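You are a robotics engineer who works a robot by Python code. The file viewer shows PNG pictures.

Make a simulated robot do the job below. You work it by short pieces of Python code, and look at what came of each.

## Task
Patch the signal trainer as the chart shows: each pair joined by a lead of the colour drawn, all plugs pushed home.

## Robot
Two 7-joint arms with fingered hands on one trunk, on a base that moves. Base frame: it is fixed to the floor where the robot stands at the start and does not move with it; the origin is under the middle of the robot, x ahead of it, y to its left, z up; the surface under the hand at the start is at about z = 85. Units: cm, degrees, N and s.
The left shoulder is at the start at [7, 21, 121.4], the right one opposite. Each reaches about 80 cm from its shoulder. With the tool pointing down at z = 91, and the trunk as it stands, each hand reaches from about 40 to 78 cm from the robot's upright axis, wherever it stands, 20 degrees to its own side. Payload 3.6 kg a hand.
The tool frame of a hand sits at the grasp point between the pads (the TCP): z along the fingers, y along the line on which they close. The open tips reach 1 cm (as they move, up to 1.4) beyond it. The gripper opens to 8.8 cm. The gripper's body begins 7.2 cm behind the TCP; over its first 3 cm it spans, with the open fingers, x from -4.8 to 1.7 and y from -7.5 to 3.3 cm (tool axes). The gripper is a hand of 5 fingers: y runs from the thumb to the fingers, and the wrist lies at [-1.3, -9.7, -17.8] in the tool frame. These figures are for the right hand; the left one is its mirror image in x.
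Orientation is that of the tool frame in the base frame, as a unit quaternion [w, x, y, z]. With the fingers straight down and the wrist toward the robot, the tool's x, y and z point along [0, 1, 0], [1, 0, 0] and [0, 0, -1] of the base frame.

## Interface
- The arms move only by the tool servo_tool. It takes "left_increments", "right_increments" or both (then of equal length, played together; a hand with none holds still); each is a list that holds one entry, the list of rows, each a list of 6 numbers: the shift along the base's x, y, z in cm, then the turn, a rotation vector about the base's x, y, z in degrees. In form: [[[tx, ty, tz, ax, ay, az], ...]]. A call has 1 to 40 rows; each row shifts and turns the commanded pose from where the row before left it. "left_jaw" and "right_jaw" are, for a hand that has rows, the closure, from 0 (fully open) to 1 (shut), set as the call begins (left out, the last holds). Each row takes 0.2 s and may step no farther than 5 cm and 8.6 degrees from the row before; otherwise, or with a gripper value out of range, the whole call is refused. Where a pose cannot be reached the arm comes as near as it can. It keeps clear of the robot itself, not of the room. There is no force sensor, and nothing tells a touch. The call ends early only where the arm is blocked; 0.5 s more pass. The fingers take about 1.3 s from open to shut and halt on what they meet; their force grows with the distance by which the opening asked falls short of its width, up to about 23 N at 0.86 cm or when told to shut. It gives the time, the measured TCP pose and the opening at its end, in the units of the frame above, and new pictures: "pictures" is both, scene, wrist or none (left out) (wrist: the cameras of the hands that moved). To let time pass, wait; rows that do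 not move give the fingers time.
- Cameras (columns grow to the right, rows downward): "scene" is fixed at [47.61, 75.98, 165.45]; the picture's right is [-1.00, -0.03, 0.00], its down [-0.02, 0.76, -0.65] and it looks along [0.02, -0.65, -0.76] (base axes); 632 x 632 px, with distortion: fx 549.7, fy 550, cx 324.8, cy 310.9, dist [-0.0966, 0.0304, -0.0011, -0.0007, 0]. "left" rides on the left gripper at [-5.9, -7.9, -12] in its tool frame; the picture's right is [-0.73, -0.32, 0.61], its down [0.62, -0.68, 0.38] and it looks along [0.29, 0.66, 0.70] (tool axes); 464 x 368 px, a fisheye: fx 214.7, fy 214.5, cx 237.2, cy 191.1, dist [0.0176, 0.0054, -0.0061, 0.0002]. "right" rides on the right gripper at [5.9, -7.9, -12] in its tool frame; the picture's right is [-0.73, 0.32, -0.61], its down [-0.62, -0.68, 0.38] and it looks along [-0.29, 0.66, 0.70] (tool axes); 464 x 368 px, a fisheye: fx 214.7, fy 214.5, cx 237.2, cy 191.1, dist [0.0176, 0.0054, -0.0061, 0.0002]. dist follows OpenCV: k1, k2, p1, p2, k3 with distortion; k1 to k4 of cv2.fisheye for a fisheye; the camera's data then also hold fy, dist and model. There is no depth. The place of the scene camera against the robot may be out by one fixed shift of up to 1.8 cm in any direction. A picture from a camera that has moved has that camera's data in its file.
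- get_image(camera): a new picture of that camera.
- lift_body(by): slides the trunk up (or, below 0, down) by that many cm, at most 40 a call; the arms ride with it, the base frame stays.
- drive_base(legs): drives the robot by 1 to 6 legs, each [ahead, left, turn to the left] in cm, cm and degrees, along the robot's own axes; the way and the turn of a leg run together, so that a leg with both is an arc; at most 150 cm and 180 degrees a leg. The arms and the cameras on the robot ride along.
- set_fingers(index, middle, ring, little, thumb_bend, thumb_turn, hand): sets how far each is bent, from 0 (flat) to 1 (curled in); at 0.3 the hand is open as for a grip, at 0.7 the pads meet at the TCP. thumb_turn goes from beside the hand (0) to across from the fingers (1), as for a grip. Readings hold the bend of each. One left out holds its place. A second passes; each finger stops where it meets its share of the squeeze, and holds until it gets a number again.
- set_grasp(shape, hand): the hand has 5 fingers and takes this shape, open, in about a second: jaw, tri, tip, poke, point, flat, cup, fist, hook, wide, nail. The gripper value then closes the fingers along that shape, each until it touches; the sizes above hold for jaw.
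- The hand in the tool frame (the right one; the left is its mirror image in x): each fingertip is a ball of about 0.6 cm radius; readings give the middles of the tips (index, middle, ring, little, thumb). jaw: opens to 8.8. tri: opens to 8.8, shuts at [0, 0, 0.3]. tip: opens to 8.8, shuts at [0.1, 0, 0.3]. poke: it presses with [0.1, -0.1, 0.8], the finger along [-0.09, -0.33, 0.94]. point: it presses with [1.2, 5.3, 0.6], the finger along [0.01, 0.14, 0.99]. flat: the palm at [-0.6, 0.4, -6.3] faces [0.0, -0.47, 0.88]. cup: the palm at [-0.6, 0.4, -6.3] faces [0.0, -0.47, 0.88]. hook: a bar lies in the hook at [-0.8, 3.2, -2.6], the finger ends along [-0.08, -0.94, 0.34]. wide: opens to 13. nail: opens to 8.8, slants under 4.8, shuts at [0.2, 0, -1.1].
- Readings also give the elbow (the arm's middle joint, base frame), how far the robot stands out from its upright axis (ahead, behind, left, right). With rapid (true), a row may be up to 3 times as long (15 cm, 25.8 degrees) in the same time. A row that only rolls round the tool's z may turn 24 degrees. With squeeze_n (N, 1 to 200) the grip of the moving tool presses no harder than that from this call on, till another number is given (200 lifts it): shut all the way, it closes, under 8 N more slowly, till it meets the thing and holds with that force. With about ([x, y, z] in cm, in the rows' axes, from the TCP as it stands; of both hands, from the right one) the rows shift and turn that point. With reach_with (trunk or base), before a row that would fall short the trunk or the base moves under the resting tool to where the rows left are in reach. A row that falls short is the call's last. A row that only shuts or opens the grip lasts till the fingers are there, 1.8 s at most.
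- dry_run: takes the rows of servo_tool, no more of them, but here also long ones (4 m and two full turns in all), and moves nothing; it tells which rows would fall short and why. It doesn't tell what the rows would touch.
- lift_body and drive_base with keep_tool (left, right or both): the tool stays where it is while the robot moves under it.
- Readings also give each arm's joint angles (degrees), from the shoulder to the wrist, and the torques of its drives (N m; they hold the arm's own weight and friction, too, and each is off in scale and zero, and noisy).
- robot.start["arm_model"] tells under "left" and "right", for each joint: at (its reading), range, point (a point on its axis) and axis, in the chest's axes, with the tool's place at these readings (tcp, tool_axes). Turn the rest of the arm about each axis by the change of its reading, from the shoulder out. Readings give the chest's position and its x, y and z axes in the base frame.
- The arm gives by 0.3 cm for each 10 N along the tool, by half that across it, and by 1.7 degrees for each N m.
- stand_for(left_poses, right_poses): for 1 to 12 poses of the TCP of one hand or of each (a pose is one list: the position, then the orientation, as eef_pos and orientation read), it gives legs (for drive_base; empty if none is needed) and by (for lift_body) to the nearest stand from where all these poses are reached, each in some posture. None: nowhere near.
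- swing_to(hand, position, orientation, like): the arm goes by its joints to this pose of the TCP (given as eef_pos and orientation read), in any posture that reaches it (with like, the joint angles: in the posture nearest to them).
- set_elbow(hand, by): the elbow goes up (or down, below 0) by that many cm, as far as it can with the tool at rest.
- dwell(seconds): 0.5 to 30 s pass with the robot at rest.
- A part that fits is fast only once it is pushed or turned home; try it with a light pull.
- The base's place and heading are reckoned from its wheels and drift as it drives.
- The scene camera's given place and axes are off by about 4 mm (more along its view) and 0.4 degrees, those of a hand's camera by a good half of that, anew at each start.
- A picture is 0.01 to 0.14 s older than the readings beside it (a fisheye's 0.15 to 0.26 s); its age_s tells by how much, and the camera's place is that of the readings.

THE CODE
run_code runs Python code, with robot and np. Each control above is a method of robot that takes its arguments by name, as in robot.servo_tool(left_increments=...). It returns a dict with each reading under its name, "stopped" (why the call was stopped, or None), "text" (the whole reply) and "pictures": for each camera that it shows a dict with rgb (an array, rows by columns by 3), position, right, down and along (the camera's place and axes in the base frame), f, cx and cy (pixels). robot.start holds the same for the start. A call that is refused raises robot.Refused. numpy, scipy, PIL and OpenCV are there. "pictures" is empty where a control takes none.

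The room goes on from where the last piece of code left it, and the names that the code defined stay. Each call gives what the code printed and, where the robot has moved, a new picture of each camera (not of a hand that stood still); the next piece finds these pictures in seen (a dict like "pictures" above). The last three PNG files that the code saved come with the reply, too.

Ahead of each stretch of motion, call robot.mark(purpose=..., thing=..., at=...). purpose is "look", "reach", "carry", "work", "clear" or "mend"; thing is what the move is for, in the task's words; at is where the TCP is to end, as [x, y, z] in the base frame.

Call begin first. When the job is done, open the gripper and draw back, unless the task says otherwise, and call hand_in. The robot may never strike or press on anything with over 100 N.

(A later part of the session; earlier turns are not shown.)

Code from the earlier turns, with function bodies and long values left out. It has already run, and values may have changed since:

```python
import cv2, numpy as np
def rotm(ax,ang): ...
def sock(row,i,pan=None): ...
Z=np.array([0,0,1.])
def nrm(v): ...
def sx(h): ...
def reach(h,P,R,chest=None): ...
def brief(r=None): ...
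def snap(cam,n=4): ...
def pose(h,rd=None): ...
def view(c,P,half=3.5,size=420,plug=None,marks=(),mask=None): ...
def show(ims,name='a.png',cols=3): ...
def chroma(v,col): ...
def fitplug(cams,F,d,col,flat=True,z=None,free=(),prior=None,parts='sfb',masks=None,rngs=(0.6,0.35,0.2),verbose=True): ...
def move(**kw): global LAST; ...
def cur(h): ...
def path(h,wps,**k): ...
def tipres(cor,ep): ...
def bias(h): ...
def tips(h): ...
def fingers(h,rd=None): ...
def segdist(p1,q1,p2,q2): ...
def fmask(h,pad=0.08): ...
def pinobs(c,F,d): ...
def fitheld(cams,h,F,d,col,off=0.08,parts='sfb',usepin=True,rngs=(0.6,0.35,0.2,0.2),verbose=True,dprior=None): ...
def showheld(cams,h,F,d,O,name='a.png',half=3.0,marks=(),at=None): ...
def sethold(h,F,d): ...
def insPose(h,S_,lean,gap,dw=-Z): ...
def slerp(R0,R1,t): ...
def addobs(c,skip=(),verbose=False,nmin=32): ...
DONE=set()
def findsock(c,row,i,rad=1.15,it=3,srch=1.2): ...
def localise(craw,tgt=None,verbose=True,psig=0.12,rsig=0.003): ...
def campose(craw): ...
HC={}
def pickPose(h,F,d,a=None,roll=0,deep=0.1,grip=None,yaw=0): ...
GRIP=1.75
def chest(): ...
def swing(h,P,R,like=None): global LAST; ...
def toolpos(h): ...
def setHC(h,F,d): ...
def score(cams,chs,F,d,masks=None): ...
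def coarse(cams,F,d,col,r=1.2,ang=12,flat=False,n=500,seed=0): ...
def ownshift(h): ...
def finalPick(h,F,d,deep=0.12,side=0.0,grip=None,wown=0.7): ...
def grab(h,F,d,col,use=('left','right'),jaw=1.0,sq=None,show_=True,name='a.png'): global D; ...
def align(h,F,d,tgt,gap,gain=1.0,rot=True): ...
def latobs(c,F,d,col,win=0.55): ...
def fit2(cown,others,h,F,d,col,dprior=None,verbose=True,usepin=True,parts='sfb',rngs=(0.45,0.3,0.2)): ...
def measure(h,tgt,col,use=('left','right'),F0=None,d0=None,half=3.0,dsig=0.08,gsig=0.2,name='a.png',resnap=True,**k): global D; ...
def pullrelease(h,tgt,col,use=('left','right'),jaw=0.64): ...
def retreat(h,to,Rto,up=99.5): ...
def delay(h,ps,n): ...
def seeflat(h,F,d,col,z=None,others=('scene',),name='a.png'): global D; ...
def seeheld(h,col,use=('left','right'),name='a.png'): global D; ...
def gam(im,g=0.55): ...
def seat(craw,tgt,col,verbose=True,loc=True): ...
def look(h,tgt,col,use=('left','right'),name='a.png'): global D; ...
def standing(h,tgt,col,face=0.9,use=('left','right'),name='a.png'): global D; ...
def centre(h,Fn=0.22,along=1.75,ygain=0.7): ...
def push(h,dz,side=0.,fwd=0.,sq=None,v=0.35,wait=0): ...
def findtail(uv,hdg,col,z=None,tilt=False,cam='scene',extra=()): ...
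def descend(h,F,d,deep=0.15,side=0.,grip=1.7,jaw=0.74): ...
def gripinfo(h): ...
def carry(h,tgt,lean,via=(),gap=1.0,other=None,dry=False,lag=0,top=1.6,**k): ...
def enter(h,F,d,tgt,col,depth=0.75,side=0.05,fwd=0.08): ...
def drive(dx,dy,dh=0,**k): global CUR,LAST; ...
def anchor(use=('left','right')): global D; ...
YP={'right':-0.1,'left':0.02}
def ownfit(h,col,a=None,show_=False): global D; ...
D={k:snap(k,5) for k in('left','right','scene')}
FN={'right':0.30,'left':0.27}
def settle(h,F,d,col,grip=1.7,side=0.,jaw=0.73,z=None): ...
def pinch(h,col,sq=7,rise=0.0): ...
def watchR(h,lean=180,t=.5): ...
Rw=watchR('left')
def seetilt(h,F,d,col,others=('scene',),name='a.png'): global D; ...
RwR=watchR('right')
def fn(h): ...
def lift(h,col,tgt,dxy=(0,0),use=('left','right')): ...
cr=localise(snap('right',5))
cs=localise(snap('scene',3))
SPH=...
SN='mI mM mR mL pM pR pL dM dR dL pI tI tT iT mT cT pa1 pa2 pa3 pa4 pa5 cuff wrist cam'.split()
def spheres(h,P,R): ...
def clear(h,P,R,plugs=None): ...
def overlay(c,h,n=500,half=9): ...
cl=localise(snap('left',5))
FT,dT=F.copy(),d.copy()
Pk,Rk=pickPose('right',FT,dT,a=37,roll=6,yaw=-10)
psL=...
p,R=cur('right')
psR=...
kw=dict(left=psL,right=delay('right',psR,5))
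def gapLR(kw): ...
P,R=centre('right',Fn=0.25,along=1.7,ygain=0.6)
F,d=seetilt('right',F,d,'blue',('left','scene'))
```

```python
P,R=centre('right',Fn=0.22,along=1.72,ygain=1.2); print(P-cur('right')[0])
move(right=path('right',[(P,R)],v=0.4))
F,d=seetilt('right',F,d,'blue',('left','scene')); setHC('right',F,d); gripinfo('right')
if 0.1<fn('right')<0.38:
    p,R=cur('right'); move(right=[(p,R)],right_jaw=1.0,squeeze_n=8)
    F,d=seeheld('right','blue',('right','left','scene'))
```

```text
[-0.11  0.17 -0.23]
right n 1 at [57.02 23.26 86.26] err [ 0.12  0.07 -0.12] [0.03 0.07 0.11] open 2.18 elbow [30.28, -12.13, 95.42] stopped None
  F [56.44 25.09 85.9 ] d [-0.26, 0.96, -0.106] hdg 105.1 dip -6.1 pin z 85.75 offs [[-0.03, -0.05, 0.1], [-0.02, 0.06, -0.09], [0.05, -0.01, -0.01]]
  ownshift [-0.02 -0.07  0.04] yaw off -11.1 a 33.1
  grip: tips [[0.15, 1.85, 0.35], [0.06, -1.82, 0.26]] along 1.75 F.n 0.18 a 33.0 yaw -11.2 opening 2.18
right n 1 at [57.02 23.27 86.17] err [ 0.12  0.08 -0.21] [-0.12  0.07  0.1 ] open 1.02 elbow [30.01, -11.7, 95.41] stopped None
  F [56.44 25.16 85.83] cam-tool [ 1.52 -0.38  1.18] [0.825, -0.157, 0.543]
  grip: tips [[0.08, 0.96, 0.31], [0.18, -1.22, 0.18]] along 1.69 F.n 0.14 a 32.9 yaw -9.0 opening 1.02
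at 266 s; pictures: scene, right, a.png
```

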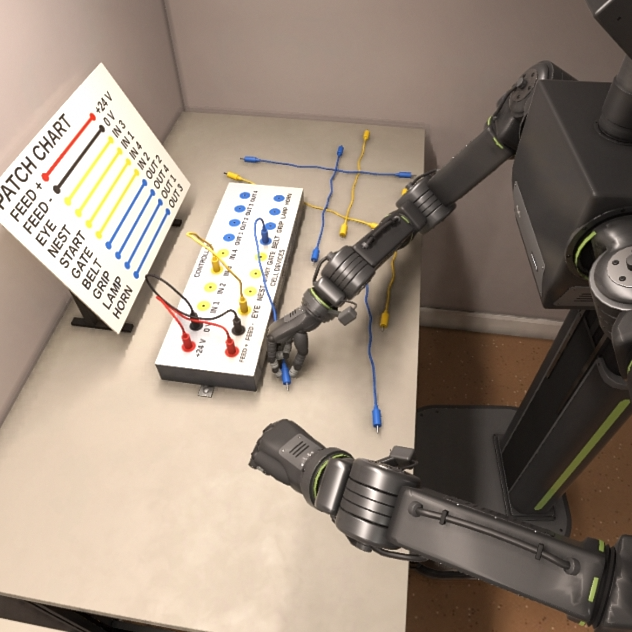

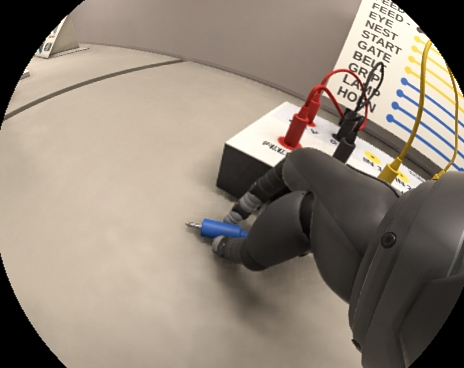

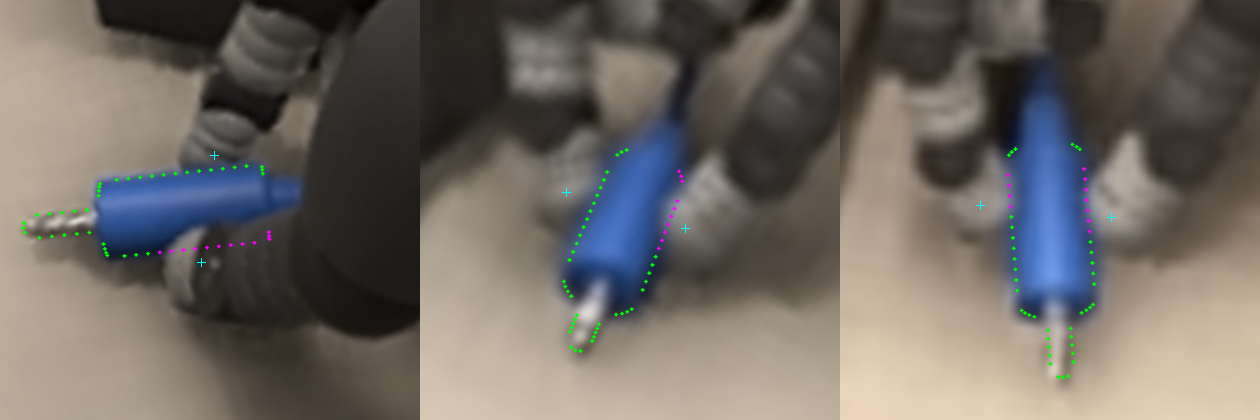

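```python
tgt=(1,7)
F,d=lift('right','blue',tgt,(-0.8,-1.2),use=('right','left','scene'))
for lean in (195,205,212):
    P,R=insPose('right',sock(*tgt),lean,-1.4); print(lean,clear('right',P,R),reach('right',P,R,chest()), spheres('right',P,R)[-1])
```

```text
right n 7 at [56.14 22.12 90.69] err [ 0.03  0.12 -0.19] [-0.12  0.07  0.1 ] open 0.74 elbow [31.0, -12.92, 95.7] stopped None
  F [55.79 23.96 90.19] cam-tool [ 1.47 -0.23  1.4 ] [0.806, -0.116, 0.58]
  grip: tips [[-0.02, 1.0, 0.44], [0.08, -1.24, 0.32]] along 1.77 F.n 0.28 a 35.5 yaw -6.6 opening 0.74
195 panel 0.94 tT | table 6.42 cam tips 6.34 5.91 | plug 3.02 mI-(0, 6) (array([  84.53,   55.43, -118.88,   77.13,   13.98,   31.63,    2.82]), np.float64(0.019391606199743127)) [ 57.97 -21.36  93.32]
205 panel 0.94 tT | table 6.42 cam tips 6.34 5.91 | plug 3.74 pI-(0, 6) (array([  83.5 ,   51.43, -118.81,   66.62,    8.26,   46.64,    5.12]), np.float64(0.0012522072842579839)) [ 59.94 -23.24  93.32]
212 panel 0.94 tT | table 6.42 cam tips 6.34 5.91 | plug 3.81 pI-(0, 6) (array([  82.02,   47.66, -118.1 ,   57.7 ,    5.51,   57.65,    5.22]), np.float64(0.003487030842936578)) [ 61.51 -24.34  93.32]
at 267 s; pictures: scene, right, a.png
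```

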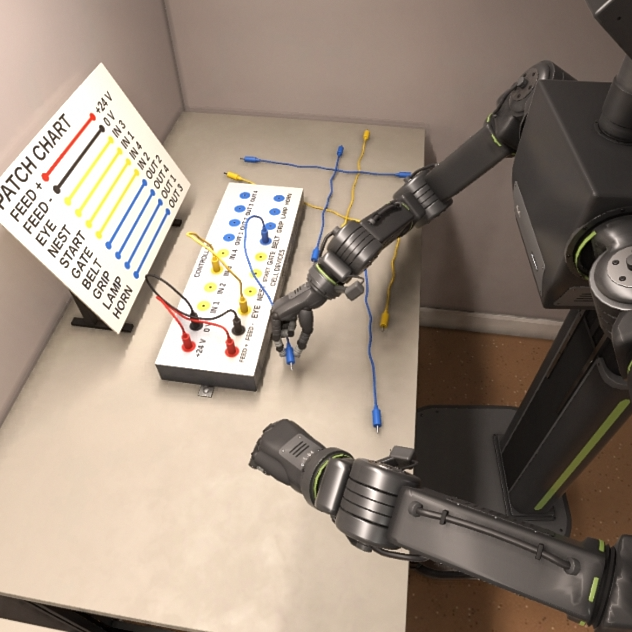

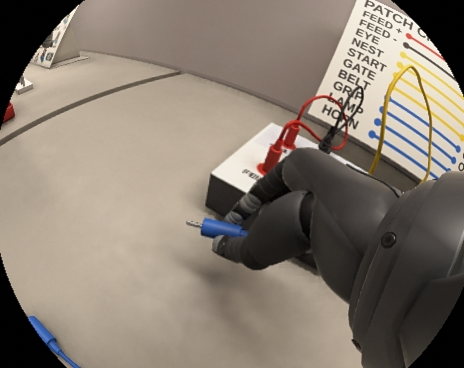

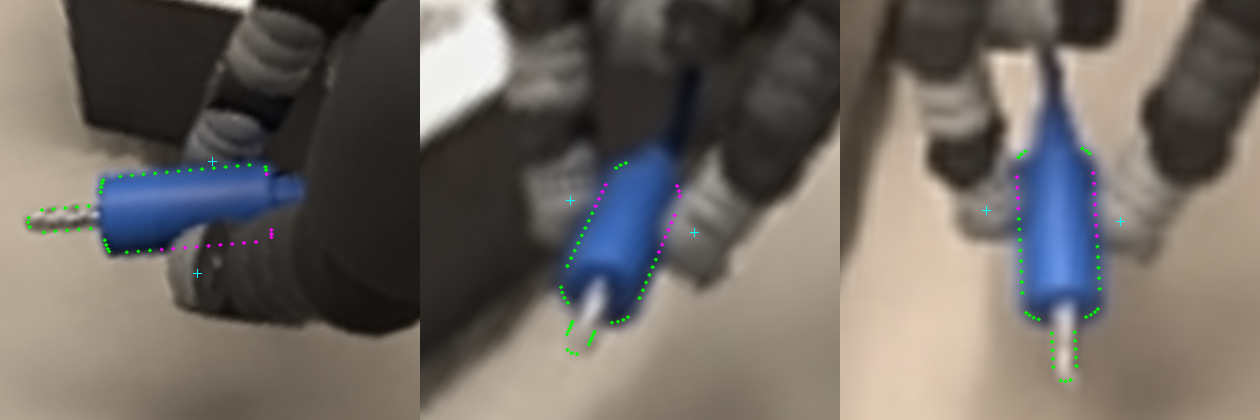

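```python
print(spheres('left',np.zeros(3),Rw)[-1], spheres('right',np.zeros(3),RwR)[-1])
psL=path('left',[(np.array([58,21,100.]),Rw)],v=2.6)
if carry('right',tgt,195,via=[((54,11,97),.25),((55,-3,100),.6),((61,-12,99.5),.9)],other=('left',psL),v=3.0,w=6.5):
    F,d=measure('right',tgt,'blue')
```

```text
[-12.86   3.07   8.15] [-12.86  -3.07   8.15]
dry: 21 rows; every row is in reach
left n 21 at [58.02 21.22 99.89] err [ 0.02  0.22 -0.11] [-0.15 -0.03  0.2 ] open 3.13 elbow [33.45, 57.62, 111.44] stopped None
right n 21 at [ 69.49 -11.15  93.99] err [ 0.   -0.13 -0.4 ] [ 0.11 -0.07  0.04] open 0.62 elbow [28.98, -31.13, 109.26] stopped None
  q [46.0, 56.3, -55.2, 80.6, 129.7, -39.0, -133.2]
  own n 23 med 0.16 sd [0.02 0.02 0.02] [1.   1.08]
    right p0.2:-0.04 p0.4:-0.03 p0.5:+0.00 p0.7:+0.00 p0.8:+0.00 p1.0:+0.01 p1.1:+0.01 p1.3:-0.00
    left b-0.9:-0.05 b-0.7:+0.02 b-0.5:+0.02 b-0.3:+0.04 b-0.1:+0.03 p0.5:-0.02 p0.6:-0.01 p0.8:-0.00 p0.9:-0.01 p1.1:-0.00 p1.2:+0.01
  cam-tool [ 1.51 -0.31  1.27] [0.834, -0.104, 0.542] | TIP-SOCKET [-0.1  -0.16  0.62] face 2.01 tilt [-2.72  0.22]
  grip: tips [[0.12, 0.94, 0.37], [0.13, -1.38, 0.34]] along 1.66 F.n 0.24 a 32.8 yaw -6.0 opening 0.62
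at 273 s; pictures: scene, right, left, a.png
```

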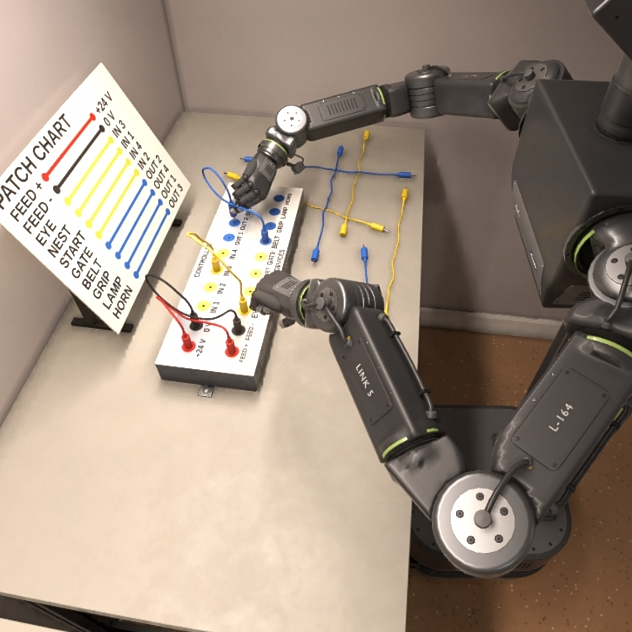

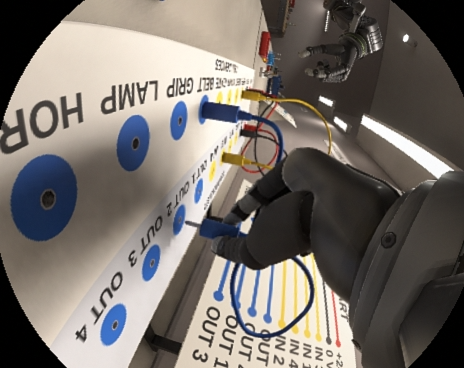

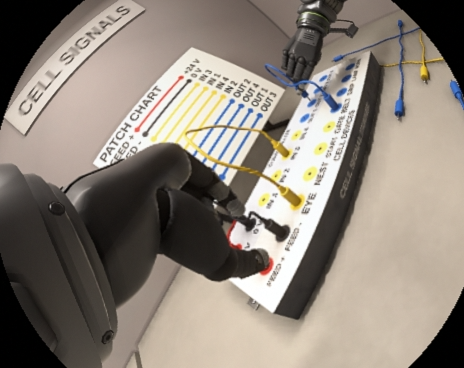

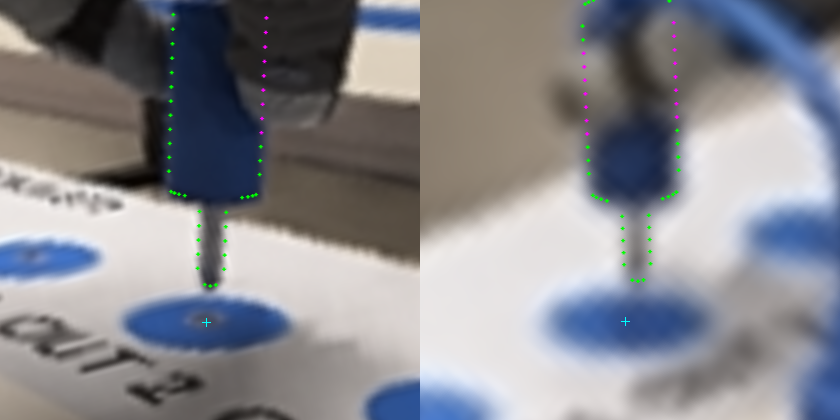

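```python
move(right=path('right',[align('right',F,d,tgt,0.25,.6)],v=.4,w=3))
F,d=measure('right',tgt,'blue',dsig=.03,gsig=.06); print(spheres('right',*pose('right'))[-1])
```

```text
right n 3 at [ 69.48 -10.88  93.72] err [-0.01 -0.03 -0.3 ] [0.31 0.28 0.08] open 0.62 elbow [28.9, -31.2, 108.93] stopped None
  own n 22 med 0.14 sd [0.01 0.01 0.02] [0.69 0.74]
    right p0.2:-0.03 p0.4:-0.00 p0.5:-0.00 p0.7:-0.00 p0.8:+0.01 p1.0:-0.00 p1.1:+0.01 p1.3:+0.00
    left b-0.9:+0.03 b-0.7:-0.01 b-0.5:+0.02 b-0.3:+0.03 b-0.1:+0.02 p0.5:-0.02 p0.7:-0.02 p0.8:-0.01 p1.0:-0.01 p1.1:+0.00 p1.3:+0.02
  cam-tool [ 1.51 -0.3   1.28] [0.836, -0.102, 0.539] | TIP-SOCKET [0.04 0.11 0.41] face 1.81 tilt [-1.56  0.4 ]
  grip: tips [[0.12, 0.94, 0.37], [0.13, -1.38, 0.34]] along 1.66 F.n 0.26 a 32.6 yaw -5.8 opening 0.62
[ 57.95 -21.24  94.74]
at 274 s; pictures: scene, right, a.png
```

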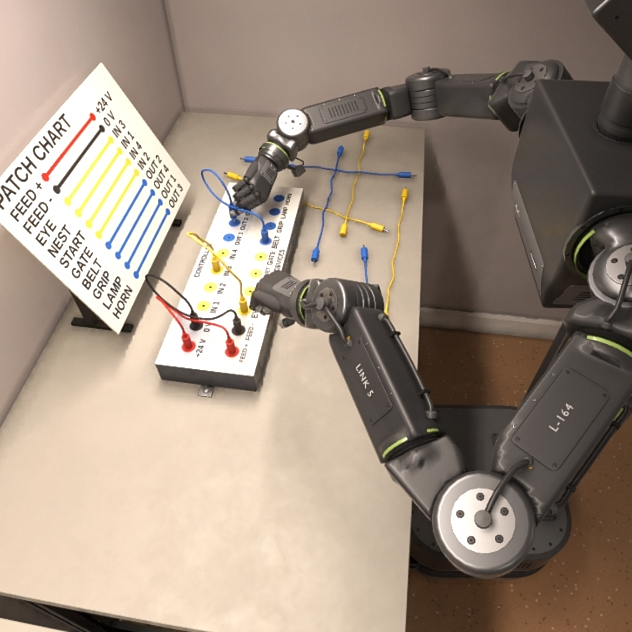

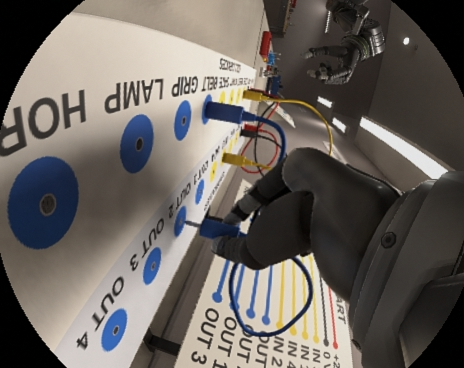

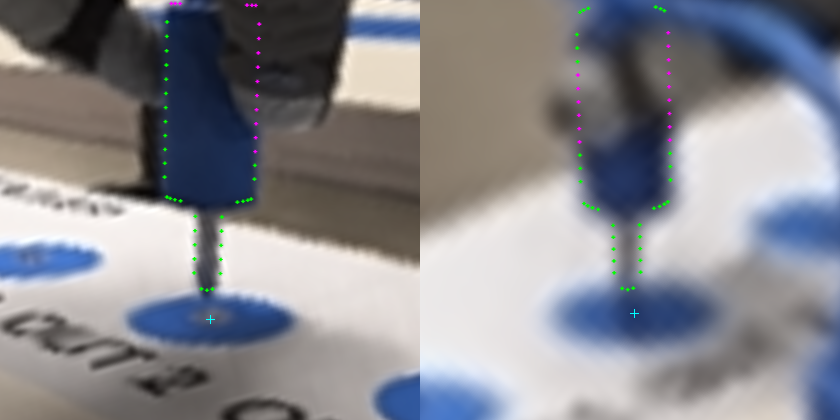

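```python
enter('right',F,d,tgt,'blue',depth=0.8)
```

```text
torques before [8.28, 8.1, 5.37, 1.82] tool [-0.15  0.13  3.8 ]
right n 5 at [ 69.67 -10.89  92.7 ] err [ 0.13  0.09 -0.11] [0.33 0.02 0.06] open 0.52 elbow [28.94, -30.87, 108.12] stopped None
  gap by top rim [(-0.5, 0.94, 42), (0.5, -0.12, 1)] view hdg 41
  gap by top rim [(-0.5, 1.4, 12), (0.5, 1.32, 14)] view hdg -56
  tips [[0.12, 0.94, 0.37], [-0.19, -1.11, 0.26]] torques [6.39, 6.91, 3.0, 1.95] tips-socket [[-0.07, 1.06, 2.53], [0.4, -0.96, 2.61]] tool [-0.12  0.07  2.73]
at 276 s; pictures: scene, right, a.png
```

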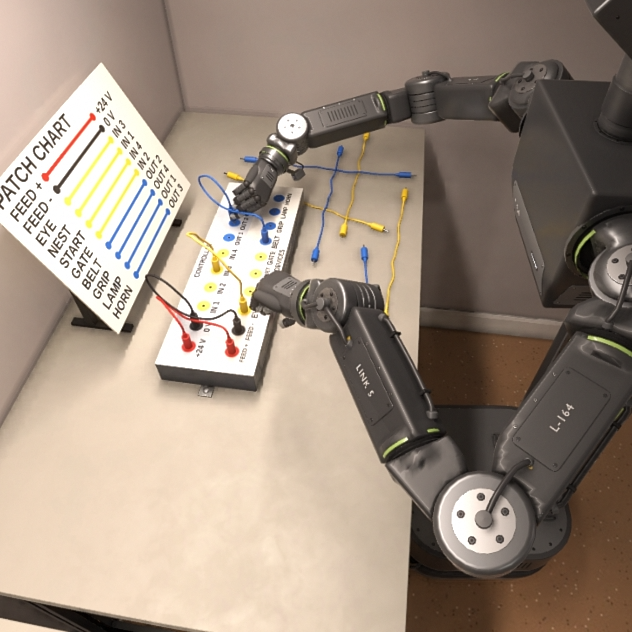

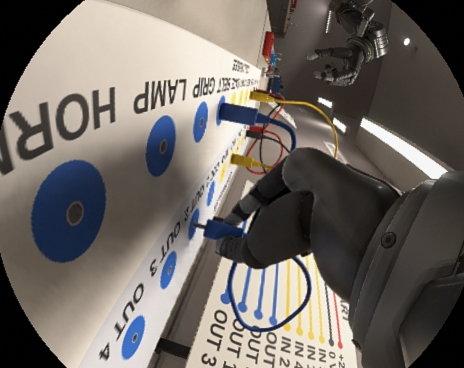

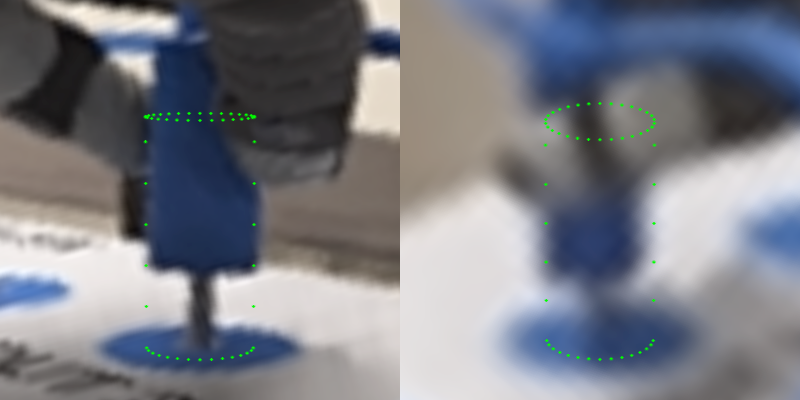

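```python
push('right',1.5,0.25,-0.02,sq=200,wait=1)
look('right',tgt,'blue')
```

```text
right n 7 at [ 69.35 -11.07  91.58] err [-0.22  0.16  0.27] [ 0.15 -0.26  0.2 ] open 0.31 elbow [28.95, -30.63, 107.7] stopped None
  gap by top rim [(-0.5, 0.2, 28), (0.5, 0.04, 0)] view hdg 42
  gap by top rim [(-0.5, 0.18, 8), (0.5, 0.2, 9)] view hdg -56
  tips [[0.08, 0.77, 0.37], [-0.54, -0.79, 0.13]] torques [4.43, 7.91, 2.05, -0.38] tips-socket [[-0.09, 0.7, 1.36], [0.36, -0.87, 1.84]] tool [-0.2  -0.13  1.55]
at 277 s; pictures: scene, right, a.png
```

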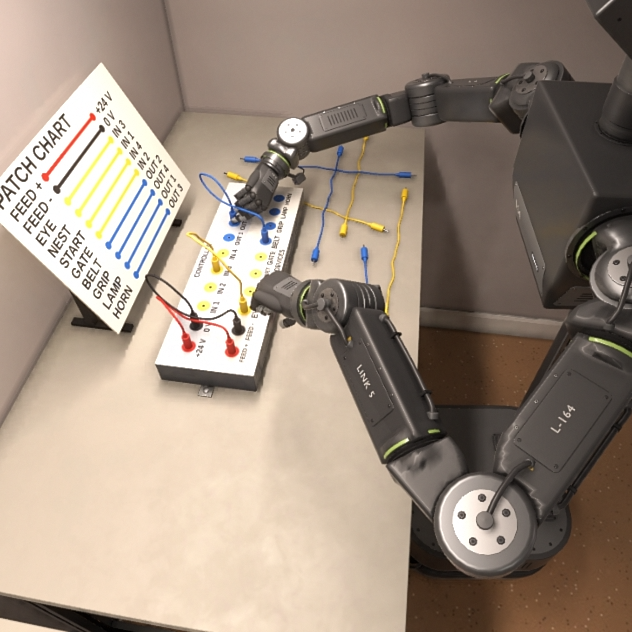

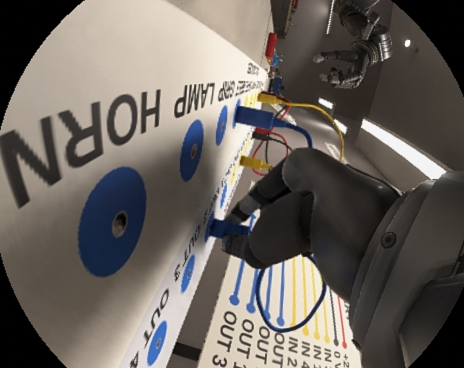

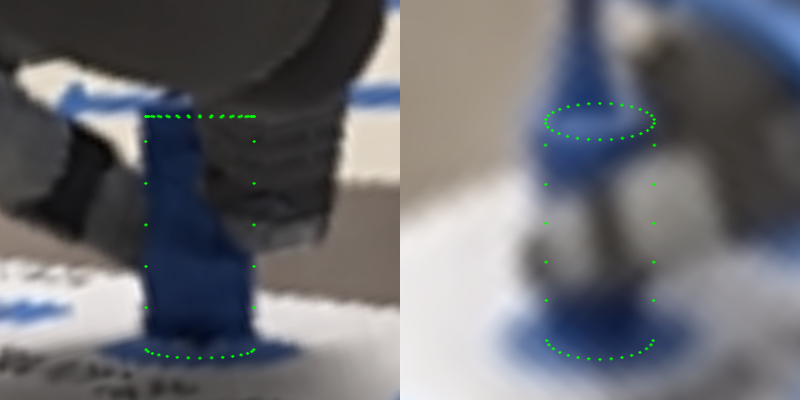

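```python
push('right',0.5,0.18,0.0)
look('right',tgt,'blue'); print(spheres('right',*pose('right'))[-1])
```

```text
right n 4 at [ 69.41 -11.26  91.24] err [-0.19  0.15  0.43] [ 0.25 -0.25  0.25] open 0.31 elbow [28.87, -30.4, 107.16] stopped None
  gap by top rim [(-0.5, 0.04, 27), (0.5, -0.24, 0)] view hdg 42
  gap by top rim [(-0.5, -0.08, 12), (0.5, 0.0, 11)] view hdg -56
  tips [[0.08, 0.77, 0.37], [-0.57, -0.67, 0.06]] torques [2.12, 9.53, -0.19, -1.54] tips-socket [[-0.13, 0.69, 1.12], [0.26, -0.77, 1.67]] tool [-0.24 -0.14  1.3 ]
[ 57.9  -21.65  92.17]
at 278 s; pictures: scene, right, a.png
```

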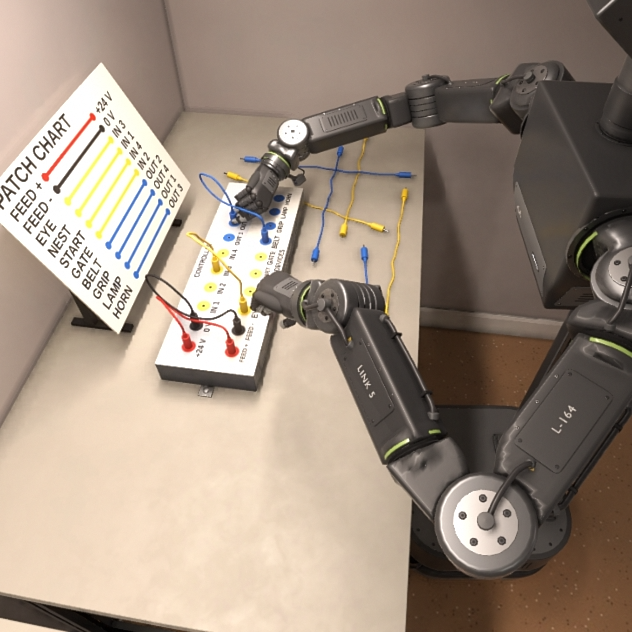

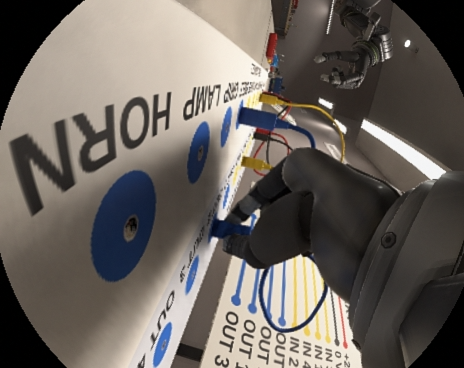

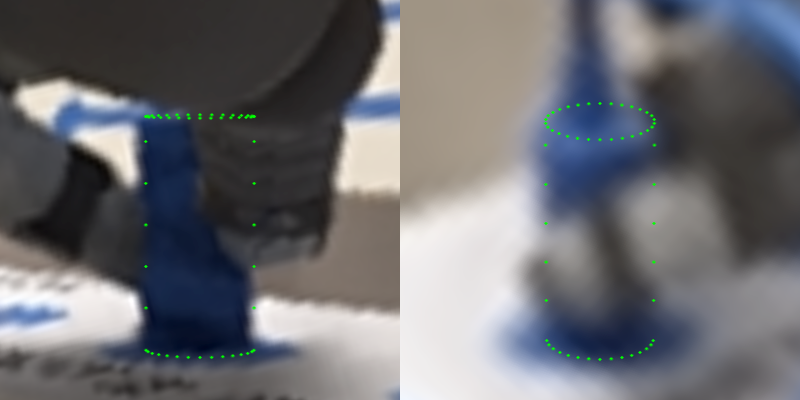

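```python
pullrelease('right',tgt,'blue'); DONE.add(tgt)
```

```text
right n 4 at [ 69.44 -11.24  91.42] err [-0.07  0.07 -0.34] [-0.03 -0.02  0.26] open 0.41 elbow [29.11, -30.5, 108.02] stopped None
 pull torques [9.22, 9.7, 5.4, 1.31]
right n 1 at [ 69.7  -11.34  91.56] err [ 0.2  -0.03 -0.2 ] [-0.03 -0.02  0.26] open 3.42 elbow [29.11, -30.5, 108.02] stopped None
  gap by top rim [(-0.5, 0.2, 25), (0.5, -0.08, 21)] view hdg 43
  gap by top rim [(-0.5, -0.1, 12), (0.5, -0.1, 3)] view hdg -56
  tips [[-0.01, 2.2, 0.29], [0.09, -2.34, 0.18]] torques [8.43, 7.33, 4.57, 1.7] tips-socket [[-0.23, 1.91, 1.53], [0.47, -2.55, 1.03]] tool [-0.06 -0.3   1.45]
at 281 s; pictures: scene, right, a.png
```

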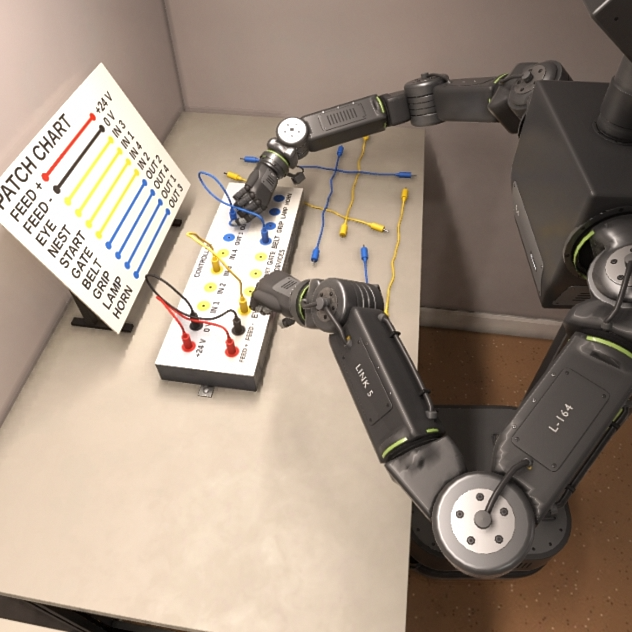

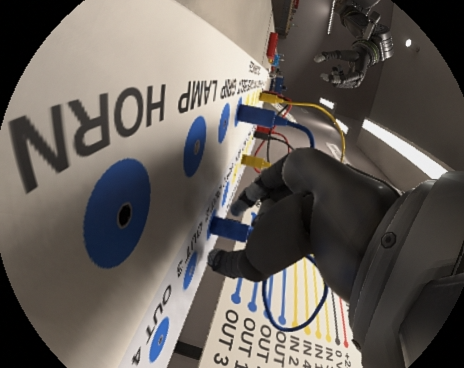

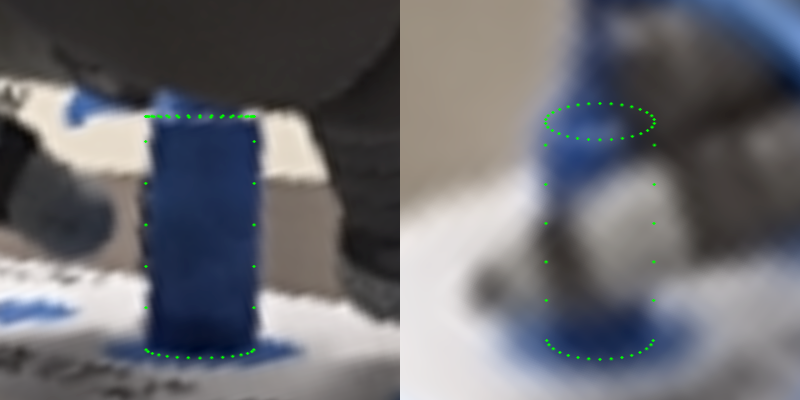

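```python
F,d,im=findtail((364.5,254),-86,'blue'); FT,dT=F.copy(),d.copy()
Pk,Rk=pickPose('left',F,d,a=40); print(Pk,reach('left',Pk,Rk,chest()),clear('left',Pk,Rk))
p,R=cur('right')
psR=path('right',[(p+[-2.4,-.7,2.3],R),(np.array([62,-15,98.5]),slerp(R,RwR,.25)),(np.array([58,-28,99.]),RwR)],v=3.4)
p,R=cur('left')
psL=path('left',[(np.array([48,6,96.]),slerp(R,Rk,.65)),(Pk+[0,1,4.5],Rk),(Pk+[0,0,1.3],Rk)],v=3.6)
kw=dict(right=psR,left=delay('left',psL,1)); print(len(psR),len(psL),gapLR(kw))
if move(dry=True,**kw):
    robot.mark(purpose="reach",thing="plug of the second blue lead",at=Pk.tolist())
    move(**kw,left_jaw=.68); brief()
    F,d=seeflat('left',FT,dT,'blue',others=('right',))
```

```text
F [42.7  -8.38 85.72] d [0.043, -0.999, -0.0] hdg -87.5 {} n [38] med px [0.16] sd [0.03 0.05 0.  ] [1.82 0.17]
[42.67 -6.43 85.82] (array([  4.22,  -5.24, -59.74, 104.31, -18.64, -62.24,  77.87]), np.float64(0.0009905058091821504)) panel 11.36 pI | table 0.12 pL tips -0.11 -0.11 | plug 15.63 pI-(0, 6)
12 12 22.7
dry: 13 rows; every row is in reach
left n 13 at [42.53 -6.23 87.32] err [-0.14  0.2   0.2 ] [-0.48  0.09 -0.23] open 2.8 elbow [28.41, 33.85, 93.82] stopped None
right n 13 at [ 57.94 -28.11  98.79] err [-0.06 -0.11 -0.21] [ 0.09 -0.03 -0.25] open 3.42 elbow [18.15, -37.8, 119.57] stopped None
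t 285.0 stopped None base [7.3, 13.93, 0.0] chest z 121.2
left [42.09, -6.72, 87.32] open 2.8 q [26.0, 3.2, -78.3, 106.8, -10.7, -70.6, 102.9] elbow [28.41, 33.85, 93.82]
right [57.39, -28.68, 98.79] open 3.42 q [41.2, 87.4, -55.0, 91.4, 140.6, -38.2, -73.8] elbow [18.15, -37.8, 119.57]
F [42.61 -8.35 85.72] d [0.027, -1.0, -0.0] hdg -88.5 {} n [24] med px [0.19] sd [0.02 0.02 0.  ] [0.92 0.17]
  ownshift [-0.14 -0.05  0.  ] yaw off -0.7
at 285 s; pictures: scene, right, left, a.png
```

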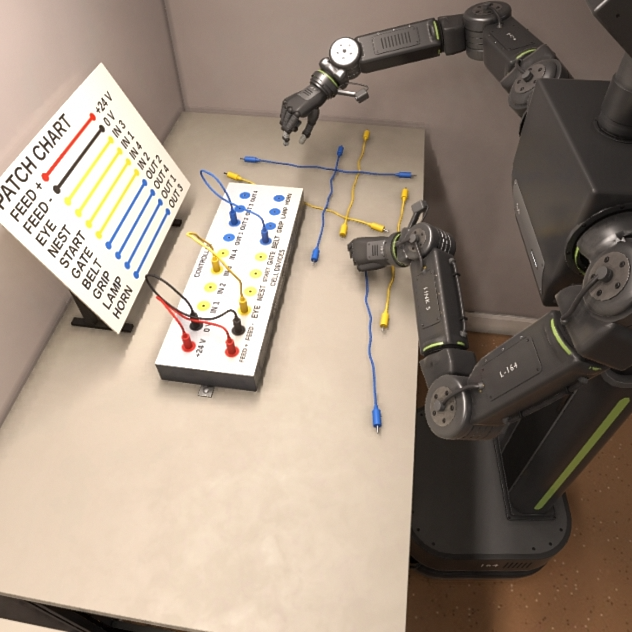

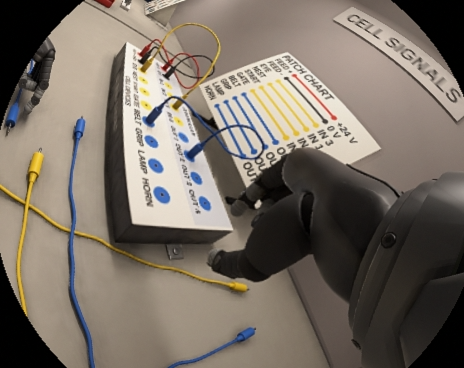

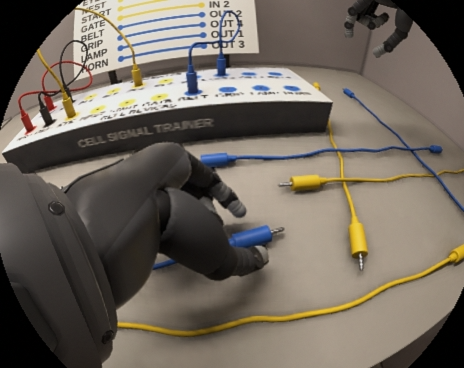

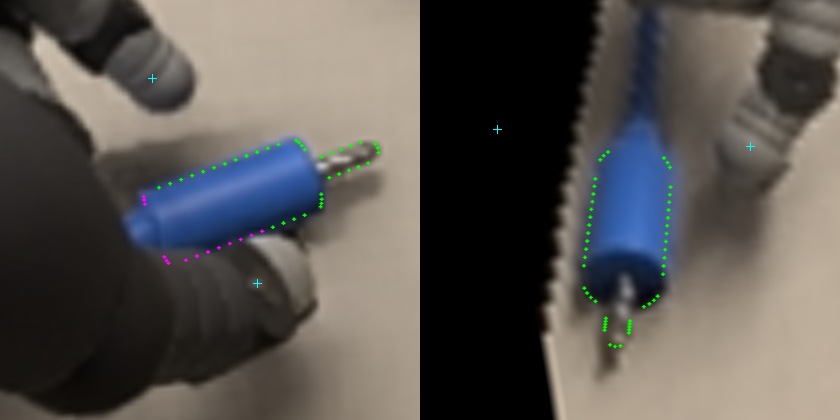

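```python
def ridge(c,col):
    ch=chroma(c['f32'],col).astype(np.float32); ch=cv2.GaussianBlur(ch,(0,0),0.6)
    return ch-cv2.morphologyEx(ch,cv2.MORPH_OPEN,np.ones((7,7),np.uint8))
CS=[localise(snap(k,6),verbose=False) for k in('scene','left','right')]
big=lambda c,P,hf:gam(view(c,np.array(P,float),hf,620),.85)
show([big(c,(70,-2,97),20) for c in CS],'a.png')
```

```text
at 285 s; pictures: a.png
```

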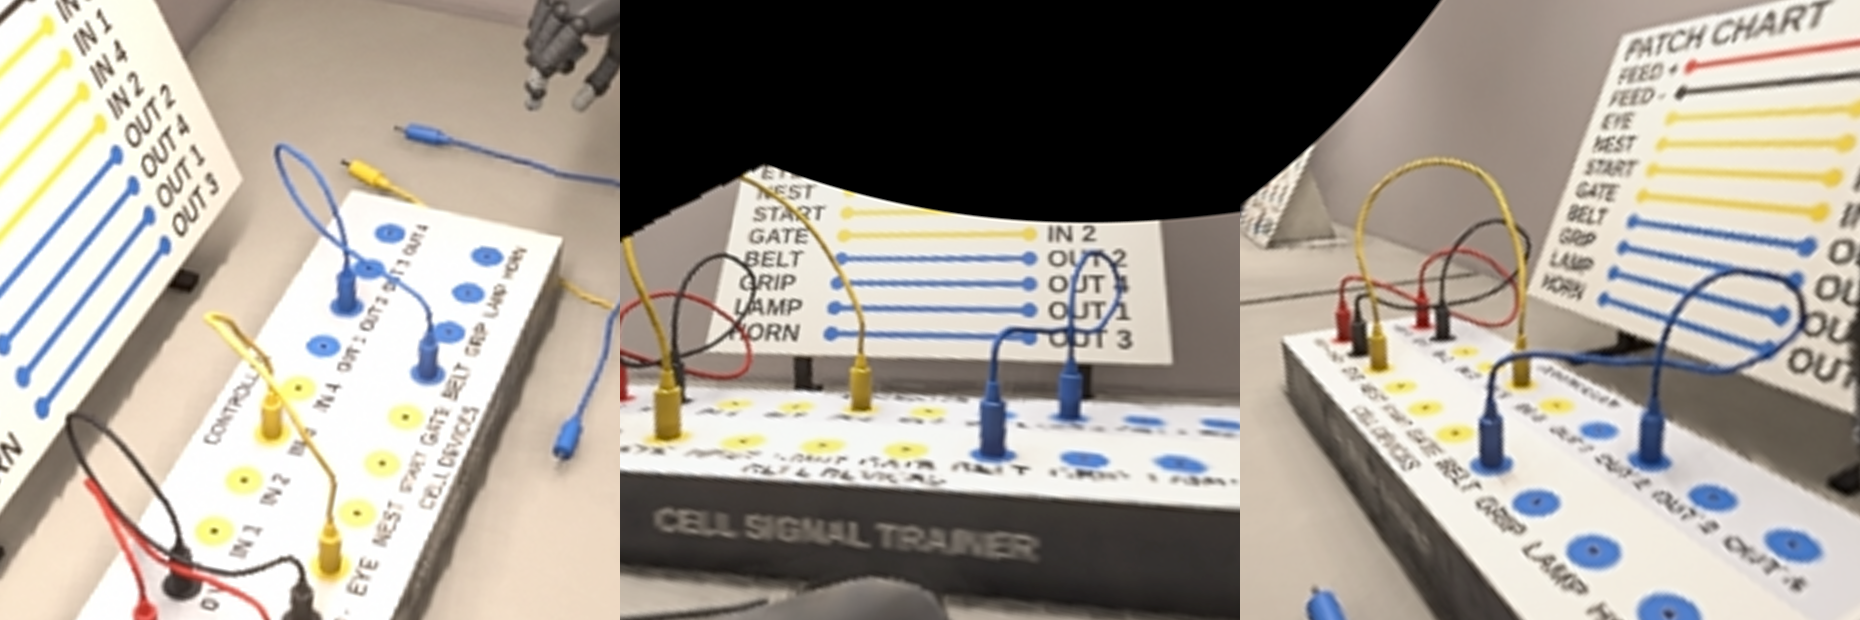

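```python
def grab(h,F,d,col,sq=8):
    F,d=settle(h,F,d,col); gripinfo(h); print(tips(h)[:,2])
    if 0.12<fn(h)<0.39: return pinch(h,col,sq=sq)
    return F,d
D['left']=snap('left',5); localise(D['left'],verbose=False)
F,d=grab('left',F,d,'blue')
```

```text
settle 0 to go [ 0.14 -0.17 -1.33] rem 1.33
left n 4 at [42.74 -6.27 85.99] err [-0.07  0.33  0.09] [-0.48  0.09 -0.23] open 2.39 elbow [28.23, 34.05, 93.86] stopped None
  settle 1 to go [-0.04 -0.08 -0.13] rem 0.13
left n 1 at [42.74 -6.29 86.02] err [-0.03  0.38  0.24] [-0.48  0.09 -0.23] open 2.26 elbow [28.11, 33.93, 93.39] stopped None
  settle 2 to go [-0.02 -0.08 -0.15] rem 0.15
  grip: tips [[-0.02, 1.8, 0.28], [-0.07, -1.71, 0.26]] along 1.77 F.n 0.42 a 40.2 yaw -1.3 opening 2.26
[85.82 85.87]
at 287 s; pictures: scene, left
```

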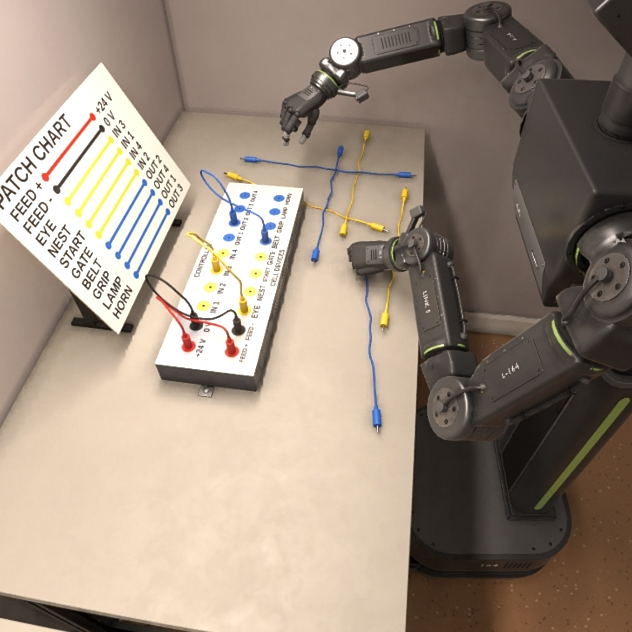

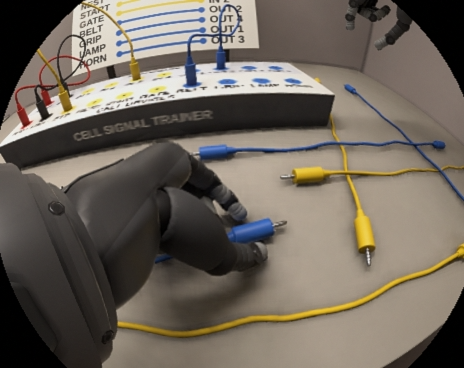

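```python
p,R=cur('left'); move(left=[(p+[0,-.05,-.2],R)])
F,d=pinch('left','blue',sq=8)
def settle(h,F,d,col,grip=1.7,side=0.,jaw=0.73,z=None):
    for it in range(3):
        p,R=campose(D[h]); up=nrm(Z-d*d[2]); Rc=cur(h)[1]
        want=F-(grip+0.2)*d+FN[h]*up-(YP[h]-side)*R[:,1]; v=want-p; rem=-(v@up)
        print('  settle',it,'to go',v,'rem %.2f'%rem)
        if it and -0.12<rem<0.09 and abs(v@R[:,1])<0.3: break
        if it==2: break
        q=cur(h)[0]+v+(0.0*up if it==0 else -0.08*np.sign(rem)*up)
        wp=[(np.r_[q[:2],cur(h)[0][2]-.4],Rc),(q,Rc)] if rem>0.8 else [(q,Rc)]
        move(**{h:path(h,wp,v=0.6),h+'_jaw':jaw})
        D[h]=snap(h,4); c=localise(D[h],verbose=False)
        F,d=fitplug([c],F,d,col,z=F[2],flat=abs(d[2])<.01,prior=None if abs(d[2])<.01 else (lambda F_,d_,dz=d[2]:[(d_[2]-dz)/.005]),rngs=(.35,.2,.2),masks=fmask(h),verbose=False)
    setHC(h,F,d); return F,d
```

```text
left n 1 at [42.74 -6.29 86.01] err [-0.03  0.43  0.43] [-0.55  0.01 -0.21] open 2.31 elbow [28.05, 33.88, 93.59] stopped None
left n 1 at [42.82 -6.57 85.98] err [0.05 0.15 0.4 ] [-0.47 -0.31  0.08] open 0.51 elbow [28.18, 33.72, 93.51] stopped None
  grip: tips [[-0.06, 1.18, 0.52], [-0.18, -1.14, 0.32]] along 1.53 F.n 0.42 a 40.2 yaw -1.9 opening 0.51
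at 288 s; pictures: scene, left, a.png
```

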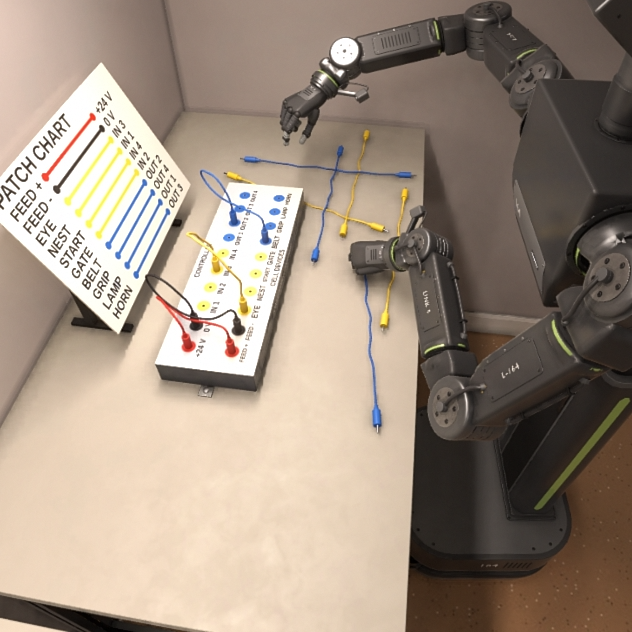

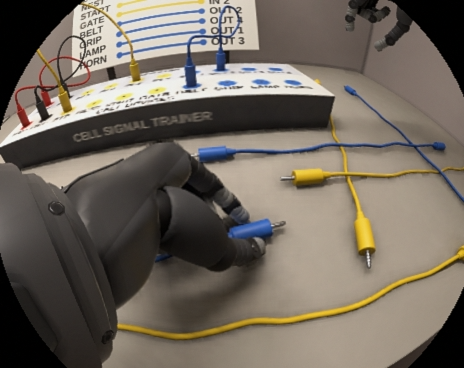

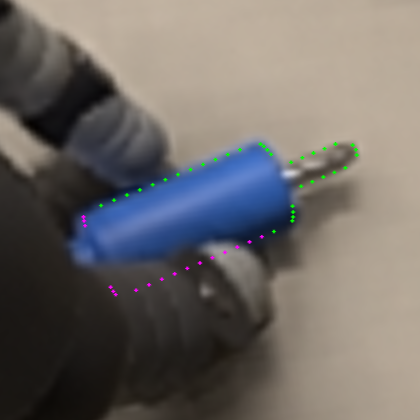

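```python
tgt=(1,6)
F,d=lift('left','blue',tgt,(0.6,-0.3))
for lean in (150,155,160):
    P,R=insPose('left',sock(*tgt),lean,-1.4); print(lean,clear('left',P,R),reach('left',P,R,chest()), spheres('left',P,R)[-1])
```

```text
left n 7 at [43.34 -6.88 90.13] err [-0.04  0.14  0.05] [-0.33  0.15 -0.08] open 0.51 elbow [29.84, 32.72, 94.4] stopped None
  F [43.35 -8.7  89.51] cam-tool [-1.09  0.15  1.51] [-0.693, 0.053, 0.719]
  grip: tips [[0.03, 1.16, 0.33], [0.01, -1.09, 0.31]] along 1.63 F.n 0.26 a 46.0 yaw 3.0 opening 0.51
150 panel 0.96 tI | table 6.71 pI tips 5.93 6.13 | plug 1.14 mI-(0, 6) (array([  84.35,  -20.  , -139.95,   26.1 ,   12.41,   36.79,   38.97]), np.float64(0.018703105423219086)) [63.47  6.94 96.96]
155 panel 0.96 tI | table 6.71 pI tips 5.93 6.13 | plug 1.29 mI-(0, 6) (array([  88.55,  -19.56, -144.  ,   34.67,   20.75,   28.2 ,   38.56]), np.float64(0.006021978550035413)) [62.33  6.3  96.96]
160 panel 0.96 tI | table 6.71 pI tips 5.93 6.13 | plug 1.53 mI-(0, 6) (array([  90.82,  -19.22, -143.89,   40.25,   22.31,   20.75,   40.8 ]), np.float64(0.0135164098557048)) [61.25  5.56 96.96]
at 290 s; pictures: scene, left, a.png
```

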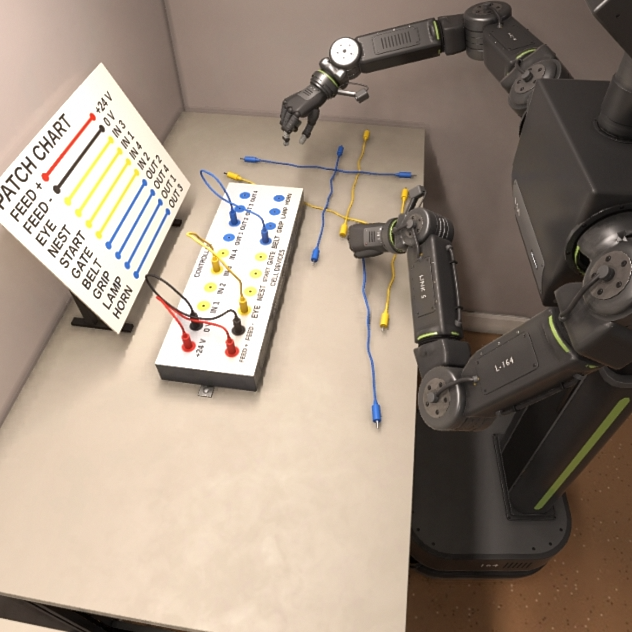

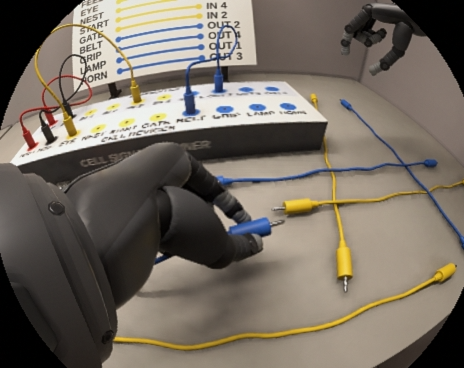

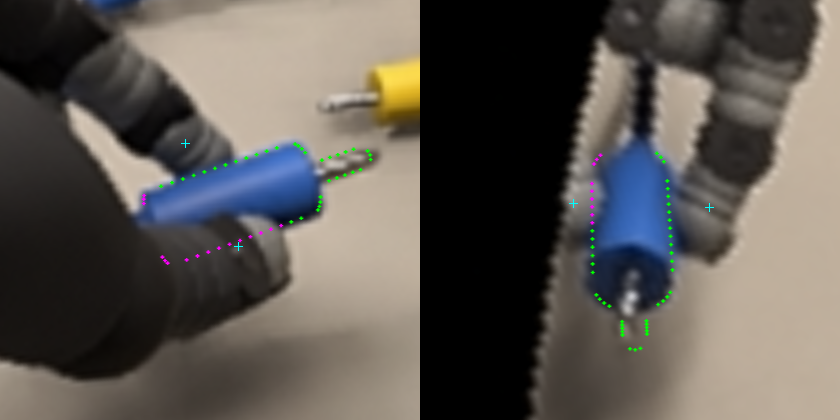

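```python
F,d=ownfit('left','blue',a=38)
cams=[localise(D[k],verbose=False) for k in('left','right')]; showheld(cams,'left',F,d,np.zeros((2,3)),half=3.5,at=F-GRIP*d)
for lean in (150,155,160):
    P,R=insPose('left',sock(*tgt),lean,-1.4); print(lean,clear('left',P,R),reach('left',P,R,chest()), spheres('left',P,R)[-1])
via=[((50,-5,96),.3),((59,-1.5,100),.75),((66,-3.5,99.5),.95)]
carry('left',tgt,155,via=via,v=3.0,w=6.5,dry=True)
```

```text
grip: tips [[0.03, 1.16, 0.33], [0.01, -1.09, 0.31]] along 1.57 F.n 0.22 a 38.1 yaw -2.6 opening 0.51
150 panel 0.92 tT | table 6.68 pI tips 6.05 5.89 | plug 0.80 mI-(0, 6) (array([  86.41,  -13.57, -136.29,   42.42,   37.84,   22.52,   11.51]), np.float64(0.011744672080550599)) [62.04  6.81 94.32]
155 panel 0.92 tT | table 6.68 pI tips 6.05 5.89 | plug 0.99 mI-(0, 6) (array([  87.18,  -12.46, -133.79,   47.36,   44.32,   14.64,    5.57]), np.float64(0.004097284883657181)) [60.92  6.05 94.32]
160 panel 0.92 tT | table 6.68 pI tips 6.05 5.89 | plug 1.10 pa2-(0, 6) (array([  85.98,  -10.69, -127.88,   50.99,   49.25,    6.12,   -2.4 ]), np.float64(0.002631321966830894)) [59.87  5.19 94.32]
dry: 24 rows; every row is in reach
at 290 s; pictures: scene, a.png
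```

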